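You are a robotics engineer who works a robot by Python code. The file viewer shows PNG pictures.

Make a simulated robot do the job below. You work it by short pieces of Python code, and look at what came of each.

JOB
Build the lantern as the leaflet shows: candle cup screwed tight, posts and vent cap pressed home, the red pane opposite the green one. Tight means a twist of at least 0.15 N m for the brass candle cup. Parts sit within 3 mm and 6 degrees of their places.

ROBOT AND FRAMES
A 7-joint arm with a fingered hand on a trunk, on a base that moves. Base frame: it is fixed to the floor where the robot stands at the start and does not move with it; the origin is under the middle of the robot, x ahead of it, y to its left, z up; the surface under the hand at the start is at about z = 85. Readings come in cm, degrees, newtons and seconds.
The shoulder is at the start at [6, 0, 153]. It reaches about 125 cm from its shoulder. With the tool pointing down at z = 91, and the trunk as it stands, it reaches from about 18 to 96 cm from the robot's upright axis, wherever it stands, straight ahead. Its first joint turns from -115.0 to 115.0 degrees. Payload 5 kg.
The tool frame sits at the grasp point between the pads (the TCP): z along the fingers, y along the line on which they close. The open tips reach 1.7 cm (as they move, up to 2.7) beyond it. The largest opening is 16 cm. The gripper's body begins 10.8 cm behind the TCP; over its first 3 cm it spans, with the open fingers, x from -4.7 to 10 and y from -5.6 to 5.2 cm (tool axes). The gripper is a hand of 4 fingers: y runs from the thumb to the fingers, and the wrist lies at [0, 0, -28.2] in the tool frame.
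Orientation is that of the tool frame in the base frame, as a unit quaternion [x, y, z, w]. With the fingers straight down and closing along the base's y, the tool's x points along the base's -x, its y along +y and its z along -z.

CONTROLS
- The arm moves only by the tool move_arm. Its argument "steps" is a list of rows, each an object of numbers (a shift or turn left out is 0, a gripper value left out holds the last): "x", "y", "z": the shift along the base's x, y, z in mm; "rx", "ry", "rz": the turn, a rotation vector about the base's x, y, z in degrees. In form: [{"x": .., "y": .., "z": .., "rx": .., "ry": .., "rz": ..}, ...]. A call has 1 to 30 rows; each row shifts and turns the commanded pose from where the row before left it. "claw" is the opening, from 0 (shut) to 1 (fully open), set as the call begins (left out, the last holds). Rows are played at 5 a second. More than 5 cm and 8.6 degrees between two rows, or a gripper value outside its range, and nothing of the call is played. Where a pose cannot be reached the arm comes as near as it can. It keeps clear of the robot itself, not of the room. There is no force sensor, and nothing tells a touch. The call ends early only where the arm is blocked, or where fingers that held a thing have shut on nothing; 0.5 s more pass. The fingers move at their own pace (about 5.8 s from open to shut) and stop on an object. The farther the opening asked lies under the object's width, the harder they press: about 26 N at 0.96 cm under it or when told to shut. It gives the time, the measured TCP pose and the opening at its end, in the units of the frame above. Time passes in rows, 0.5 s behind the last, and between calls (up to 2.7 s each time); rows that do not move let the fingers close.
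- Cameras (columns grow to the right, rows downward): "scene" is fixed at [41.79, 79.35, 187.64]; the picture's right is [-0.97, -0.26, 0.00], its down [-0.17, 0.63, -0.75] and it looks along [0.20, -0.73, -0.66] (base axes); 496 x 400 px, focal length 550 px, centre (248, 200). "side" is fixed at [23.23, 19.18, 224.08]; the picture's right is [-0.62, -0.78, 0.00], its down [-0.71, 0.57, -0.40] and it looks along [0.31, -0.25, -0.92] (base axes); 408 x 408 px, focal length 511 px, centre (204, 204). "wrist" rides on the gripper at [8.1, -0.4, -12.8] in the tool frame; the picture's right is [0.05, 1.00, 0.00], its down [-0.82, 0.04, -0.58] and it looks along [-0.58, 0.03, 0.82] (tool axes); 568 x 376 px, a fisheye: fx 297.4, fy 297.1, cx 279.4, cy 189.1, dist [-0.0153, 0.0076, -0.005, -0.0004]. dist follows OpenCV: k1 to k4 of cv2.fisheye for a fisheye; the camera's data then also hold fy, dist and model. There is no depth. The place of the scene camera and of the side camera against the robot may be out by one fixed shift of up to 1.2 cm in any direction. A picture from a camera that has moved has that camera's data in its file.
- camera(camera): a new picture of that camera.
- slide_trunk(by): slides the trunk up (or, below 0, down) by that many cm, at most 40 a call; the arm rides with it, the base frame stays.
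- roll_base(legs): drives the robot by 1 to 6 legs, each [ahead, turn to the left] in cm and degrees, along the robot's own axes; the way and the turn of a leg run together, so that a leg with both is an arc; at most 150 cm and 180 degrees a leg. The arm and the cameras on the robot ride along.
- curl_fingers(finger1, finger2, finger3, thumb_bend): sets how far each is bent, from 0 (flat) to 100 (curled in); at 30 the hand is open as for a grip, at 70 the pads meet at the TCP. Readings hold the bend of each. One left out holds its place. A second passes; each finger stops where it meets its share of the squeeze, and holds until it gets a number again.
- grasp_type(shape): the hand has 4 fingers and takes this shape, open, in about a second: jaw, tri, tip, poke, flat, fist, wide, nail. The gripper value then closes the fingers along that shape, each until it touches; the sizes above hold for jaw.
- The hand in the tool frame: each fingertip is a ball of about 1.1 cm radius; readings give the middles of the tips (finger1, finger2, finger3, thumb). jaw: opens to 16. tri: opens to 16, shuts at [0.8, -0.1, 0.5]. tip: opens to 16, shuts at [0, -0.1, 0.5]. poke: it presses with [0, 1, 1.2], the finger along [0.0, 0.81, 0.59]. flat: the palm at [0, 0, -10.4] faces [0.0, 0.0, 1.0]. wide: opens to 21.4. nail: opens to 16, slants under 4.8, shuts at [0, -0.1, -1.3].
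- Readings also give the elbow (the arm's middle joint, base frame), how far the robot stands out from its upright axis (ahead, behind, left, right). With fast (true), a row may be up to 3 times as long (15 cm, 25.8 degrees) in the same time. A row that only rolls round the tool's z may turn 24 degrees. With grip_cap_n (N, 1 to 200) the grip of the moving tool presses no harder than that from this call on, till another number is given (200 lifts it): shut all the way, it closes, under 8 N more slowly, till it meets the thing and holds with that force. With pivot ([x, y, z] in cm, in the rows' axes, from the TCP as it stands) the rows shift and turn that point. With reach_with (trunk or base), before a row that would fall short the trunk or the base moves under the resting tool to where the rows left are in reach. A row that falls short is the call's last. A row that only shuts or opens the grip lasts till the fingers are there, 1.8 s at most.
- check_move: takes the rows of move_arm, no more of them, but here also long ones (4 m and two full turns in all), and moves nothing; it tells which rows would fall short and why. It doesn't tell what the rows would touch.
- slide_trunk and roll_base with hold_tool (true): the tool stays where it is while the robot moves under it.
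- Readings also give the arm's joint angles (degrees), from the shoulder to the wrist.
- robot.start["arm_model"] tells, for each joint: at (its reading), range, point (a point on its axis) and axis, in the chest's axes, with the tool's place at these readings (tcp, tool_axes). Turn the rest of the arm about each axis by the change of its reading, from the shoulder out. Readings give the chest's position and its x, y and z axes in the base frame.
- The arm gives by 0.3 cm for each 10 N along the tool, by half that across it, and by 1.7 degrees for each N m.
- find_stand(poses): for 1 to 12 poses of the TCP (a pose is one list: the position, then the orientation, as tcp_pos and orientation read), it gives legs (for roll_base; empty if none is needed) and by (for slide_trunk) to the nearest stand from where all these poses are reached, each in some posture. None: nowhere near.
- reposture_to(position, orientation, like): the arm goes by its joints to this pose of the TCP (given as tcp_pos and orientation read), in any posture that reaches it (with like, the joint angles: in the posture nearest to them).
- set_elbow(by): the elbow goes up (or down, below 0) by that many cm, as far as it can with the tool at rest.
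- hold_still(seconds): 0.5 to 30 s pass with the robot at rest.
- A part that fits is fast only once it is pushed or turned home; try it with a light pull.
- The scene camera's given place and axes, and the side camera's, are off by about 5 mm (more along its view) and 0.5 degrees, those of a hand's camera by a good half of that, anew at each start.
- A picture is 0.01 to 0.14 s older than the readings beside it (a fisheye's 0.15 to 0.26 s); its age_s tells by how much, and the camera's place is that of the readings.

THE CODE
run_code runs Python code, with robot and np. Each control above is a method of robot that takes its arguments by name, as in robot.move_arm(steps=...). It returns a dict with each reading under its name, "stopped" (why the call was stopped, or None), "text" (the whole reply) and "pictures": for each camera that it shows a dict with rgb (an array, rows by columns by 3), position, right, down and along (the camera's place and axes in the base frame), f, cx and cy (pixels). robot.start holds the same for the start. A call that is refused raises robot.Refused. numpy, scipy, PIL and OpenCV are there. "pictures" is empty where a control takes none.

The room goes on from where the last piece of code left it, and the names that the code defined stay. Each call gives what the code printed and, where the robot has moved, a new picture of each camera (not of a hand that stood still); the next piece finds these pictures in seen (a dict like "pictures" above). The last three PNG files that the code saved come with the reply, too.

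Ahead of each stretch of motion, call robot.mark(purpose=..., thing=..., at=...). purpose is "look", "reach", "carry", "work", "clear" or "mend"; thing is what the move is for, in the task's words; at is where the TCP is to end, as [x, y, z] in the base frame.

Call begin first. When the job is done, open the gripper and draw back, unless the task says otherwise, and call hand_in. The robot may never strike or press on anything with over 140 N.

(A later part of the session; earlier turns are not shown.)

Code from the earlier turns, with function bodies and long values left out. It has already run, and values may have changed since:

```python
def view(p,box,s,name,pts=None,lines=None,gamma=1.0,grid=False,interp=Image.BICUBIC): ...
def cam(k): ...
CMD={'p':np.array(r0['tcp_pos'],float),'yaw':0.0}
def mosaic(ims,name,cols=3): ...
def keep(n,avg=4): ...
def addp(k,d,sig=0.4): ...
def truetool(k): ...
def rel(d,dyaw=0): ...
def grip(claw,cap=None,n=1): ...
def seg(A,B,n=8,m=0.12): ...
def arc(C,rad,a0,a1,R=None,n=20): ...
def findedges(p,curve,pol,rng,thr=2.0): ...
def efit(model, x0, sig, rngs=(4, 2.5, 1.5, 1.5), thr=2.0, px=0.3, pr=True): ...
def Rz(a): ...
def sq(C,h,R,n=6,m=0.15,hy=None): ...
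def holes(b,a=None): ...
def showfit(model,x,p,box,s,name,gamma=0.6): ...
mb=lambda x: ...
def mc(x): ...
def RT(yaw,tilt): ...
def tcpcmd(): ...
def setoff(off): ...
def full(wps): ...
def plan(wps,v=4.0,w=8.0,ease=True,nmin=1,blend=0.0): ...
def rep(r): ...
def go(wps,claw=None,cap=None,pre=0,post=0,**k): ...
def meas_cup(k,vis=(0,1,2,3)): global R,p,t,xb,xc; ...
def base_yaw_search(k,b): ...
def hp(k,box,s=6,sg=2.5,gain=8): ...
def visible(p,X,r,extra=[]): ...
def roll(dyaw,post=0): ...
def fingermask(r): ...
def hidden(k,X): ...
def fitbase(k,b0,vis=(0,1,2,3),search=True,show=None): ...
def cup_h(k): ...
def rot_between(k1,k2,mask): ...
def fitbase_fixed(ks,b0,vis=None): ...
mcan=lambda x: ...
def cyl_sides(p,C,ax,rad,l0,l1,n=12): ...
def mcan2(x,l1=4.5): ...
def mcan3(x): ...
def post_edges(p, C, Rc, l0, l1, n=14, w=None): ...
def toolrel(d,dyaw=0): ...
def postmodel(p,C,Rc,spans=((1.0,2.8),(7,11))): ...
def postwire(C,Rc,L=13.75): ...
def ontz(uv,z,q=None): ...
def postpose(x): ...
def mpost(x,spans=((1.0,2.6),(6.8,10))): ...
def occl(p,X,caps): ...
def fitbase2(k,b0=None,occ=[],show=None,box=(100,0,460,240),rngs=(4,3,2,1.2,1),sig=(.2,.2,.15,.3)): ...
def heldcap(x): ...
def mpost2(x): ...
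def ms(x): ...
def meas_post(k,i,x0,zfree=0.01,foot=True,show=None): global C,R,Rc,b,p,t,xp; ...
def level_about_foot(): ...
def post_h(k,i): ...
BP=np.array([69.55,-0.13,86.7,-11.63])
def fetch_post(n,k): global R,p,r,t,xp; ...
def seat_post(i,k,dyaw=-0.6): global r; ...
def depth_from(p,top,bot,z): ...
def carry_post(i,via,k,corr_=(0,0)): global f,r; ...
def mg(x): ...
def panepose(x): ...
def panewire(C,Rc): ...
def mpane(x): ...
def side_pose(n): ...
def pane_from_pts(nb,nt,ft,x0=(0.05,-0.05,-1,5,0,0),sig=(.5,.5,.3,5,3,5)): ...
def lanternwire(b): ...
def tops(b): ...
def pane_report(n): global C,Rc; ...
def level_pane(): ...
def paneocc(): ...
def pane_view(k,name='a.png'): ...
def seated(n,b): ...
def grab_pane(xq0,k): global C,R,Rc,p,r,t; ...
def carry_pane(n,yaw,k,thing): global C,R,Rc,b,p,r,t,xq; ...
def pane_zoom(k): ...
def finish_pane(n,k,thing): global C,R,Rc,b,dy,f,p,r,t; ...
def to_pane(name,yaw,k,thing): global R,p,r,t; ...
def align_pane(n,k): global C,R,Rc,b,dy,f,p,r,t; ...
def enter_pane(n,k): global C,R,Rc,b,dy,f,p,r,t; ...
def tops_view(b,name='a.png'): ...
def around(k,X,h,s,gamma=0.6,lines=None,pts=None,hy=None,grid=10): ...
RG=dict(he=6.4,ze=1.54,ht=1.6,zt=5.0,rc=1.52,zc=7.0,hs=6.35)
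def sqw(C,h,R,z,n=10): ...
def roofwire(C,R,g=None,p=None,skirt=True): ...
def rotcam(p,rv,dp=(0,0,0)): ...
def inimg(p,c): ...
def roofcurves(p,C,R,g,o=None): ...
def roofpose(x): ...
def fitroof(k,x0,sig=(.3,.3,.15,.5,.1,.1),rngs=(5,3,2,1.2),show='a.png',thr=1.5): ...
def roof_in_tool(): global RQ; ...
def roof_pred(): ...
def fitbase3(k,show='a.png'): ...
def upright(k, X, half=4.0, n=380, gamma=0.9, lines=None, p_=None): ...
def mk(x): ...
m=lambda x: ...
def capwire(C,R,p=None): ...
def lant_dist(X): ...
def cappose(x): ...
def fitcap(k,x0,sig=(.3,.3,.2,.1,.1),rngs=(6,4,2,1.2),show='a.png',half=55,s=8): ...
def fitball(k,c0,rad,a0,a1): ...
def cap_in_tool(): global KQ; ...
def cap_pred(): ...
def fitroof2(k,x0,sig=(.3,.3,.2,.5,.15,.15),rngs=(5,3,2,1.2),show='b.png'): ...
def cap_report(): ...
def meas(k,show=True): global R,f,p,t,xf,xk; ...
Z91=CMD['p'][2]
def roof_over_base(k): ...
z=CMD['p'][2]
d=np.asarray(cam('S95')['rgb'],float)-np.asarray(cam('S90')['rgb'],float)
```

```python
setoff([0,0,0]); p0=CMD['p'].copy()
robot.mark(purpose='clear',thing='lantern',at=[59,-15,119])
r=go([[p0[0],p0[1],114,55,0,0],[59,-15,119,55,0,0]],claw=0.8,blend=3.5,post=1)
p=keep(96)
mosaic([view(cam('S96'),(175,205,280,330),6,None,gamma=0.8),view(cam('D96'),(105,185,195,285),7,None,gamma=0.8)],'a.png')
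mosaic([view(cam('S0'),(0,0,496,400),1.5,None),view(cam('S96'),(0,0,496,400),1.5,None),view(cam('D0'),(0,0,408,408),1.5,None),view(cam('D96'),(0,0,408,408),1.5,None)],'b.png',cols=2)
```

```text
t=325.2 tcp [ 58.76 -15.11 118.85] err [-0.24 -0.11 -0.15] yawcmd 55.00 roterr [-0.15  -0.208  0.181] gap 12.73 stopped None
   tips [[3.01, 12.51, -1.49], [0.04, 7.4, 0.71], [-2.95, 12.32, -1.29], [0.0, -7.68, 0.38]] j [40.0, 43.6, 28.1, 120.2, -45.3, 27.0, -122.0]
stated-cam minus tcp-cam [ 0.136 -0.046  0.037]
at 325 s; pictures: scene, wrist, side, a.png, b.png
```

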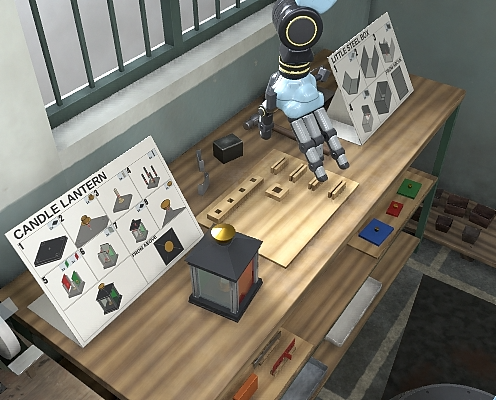

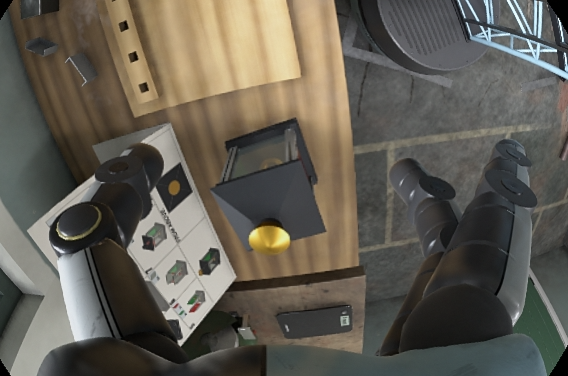

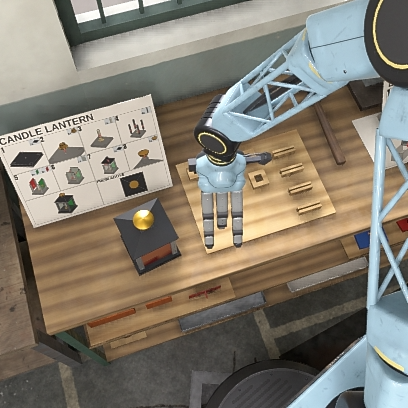

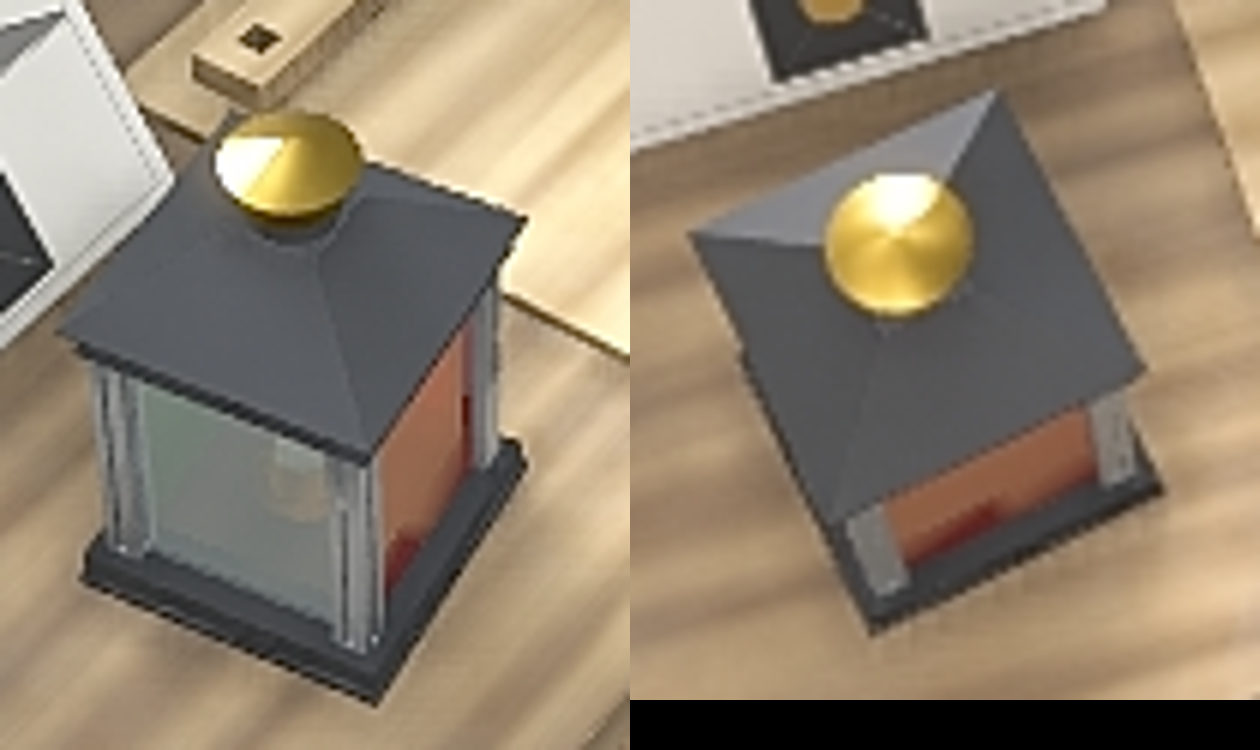

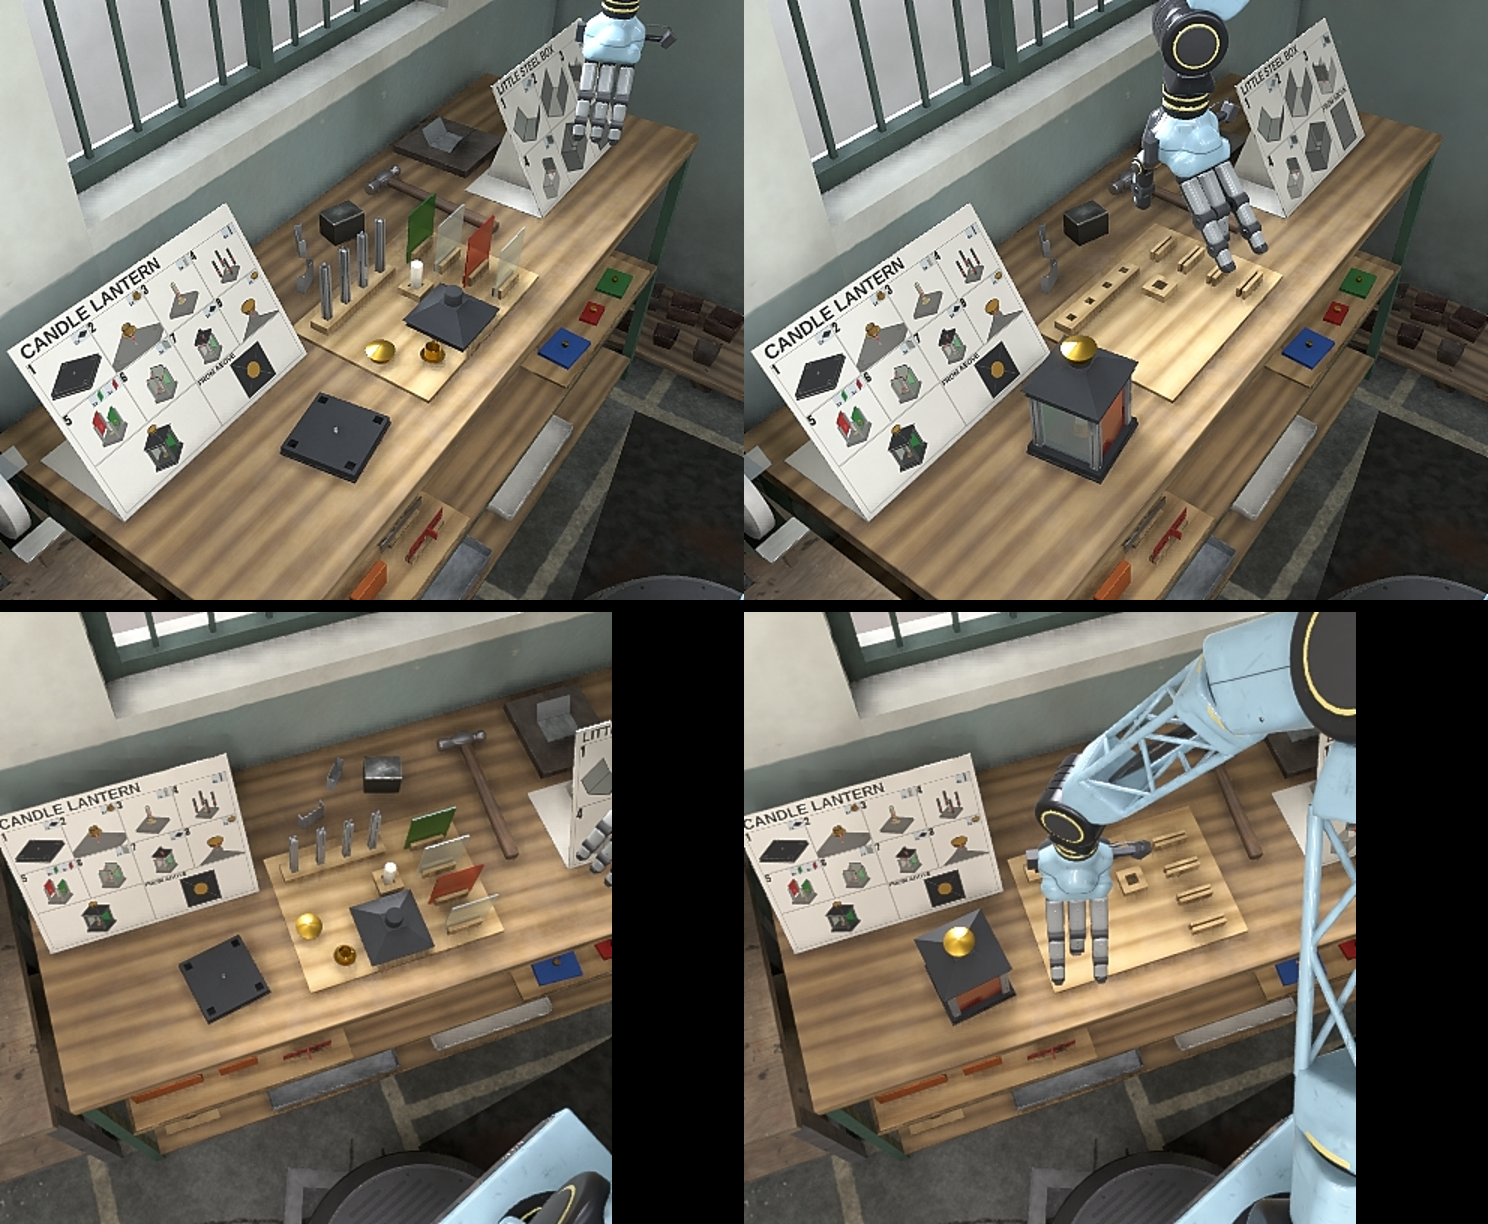

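```python
C_=np.array([BP[0],BP[1],98.14]); Rb=Rz(BP[3])
L=roofwire(C_,Rb)[:4]+roofwire(C_,Rb)[8:12]+capwire(C_+[0,0,RG['zc']-1.44],Rb)[:2]+sqw(BP[:3],6.5,Rb,-1.6)[1]
mosaic([upright('W96',[BP[0],BP[1],96],half=12,n=750,gamma=0.55),upright('W96',[BP[0],BP[1],96],half=12,n=750,gamma=0.55,lines=L)],'a.png')
```

```text
at 325 s; pictures: a.png
```

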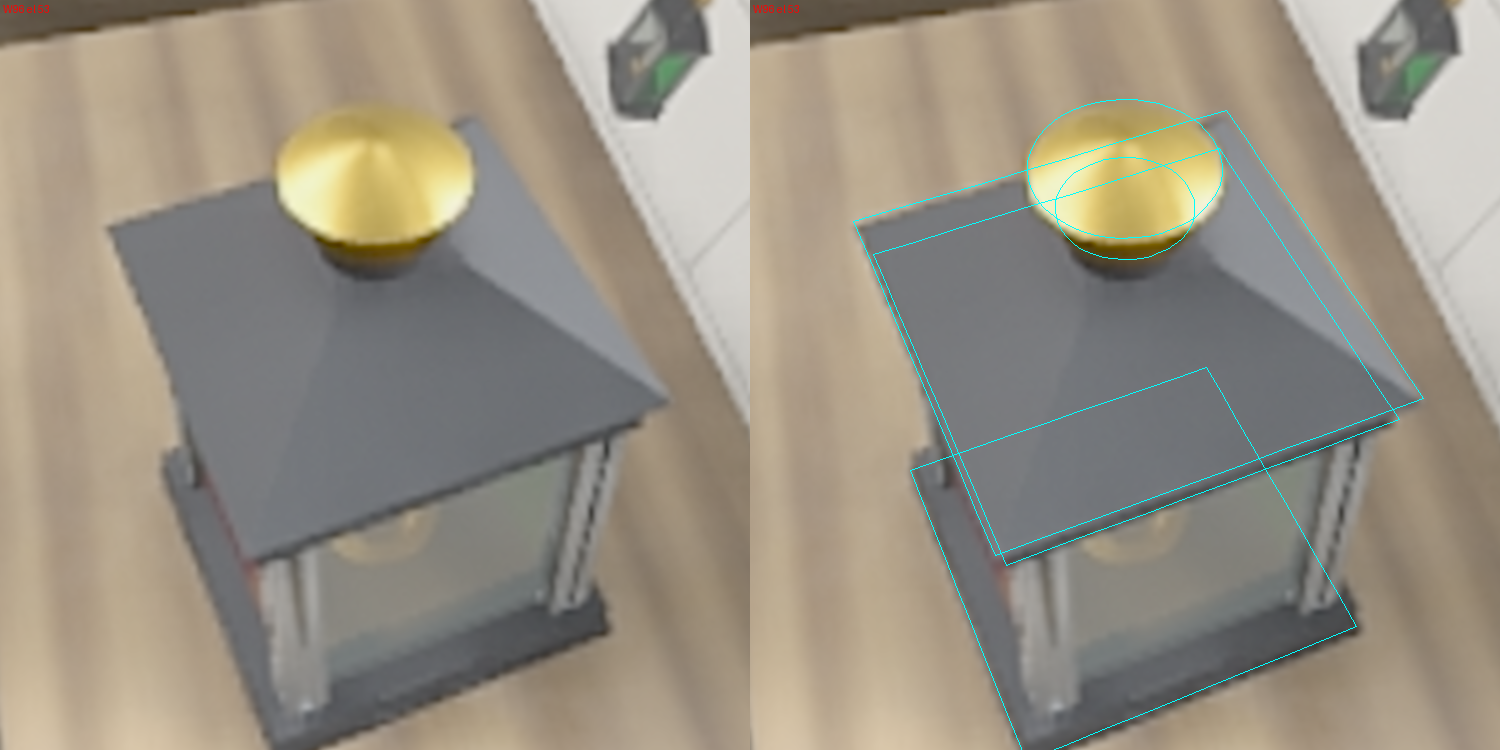

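Request:
hand_in()

```text
Handed in.
```

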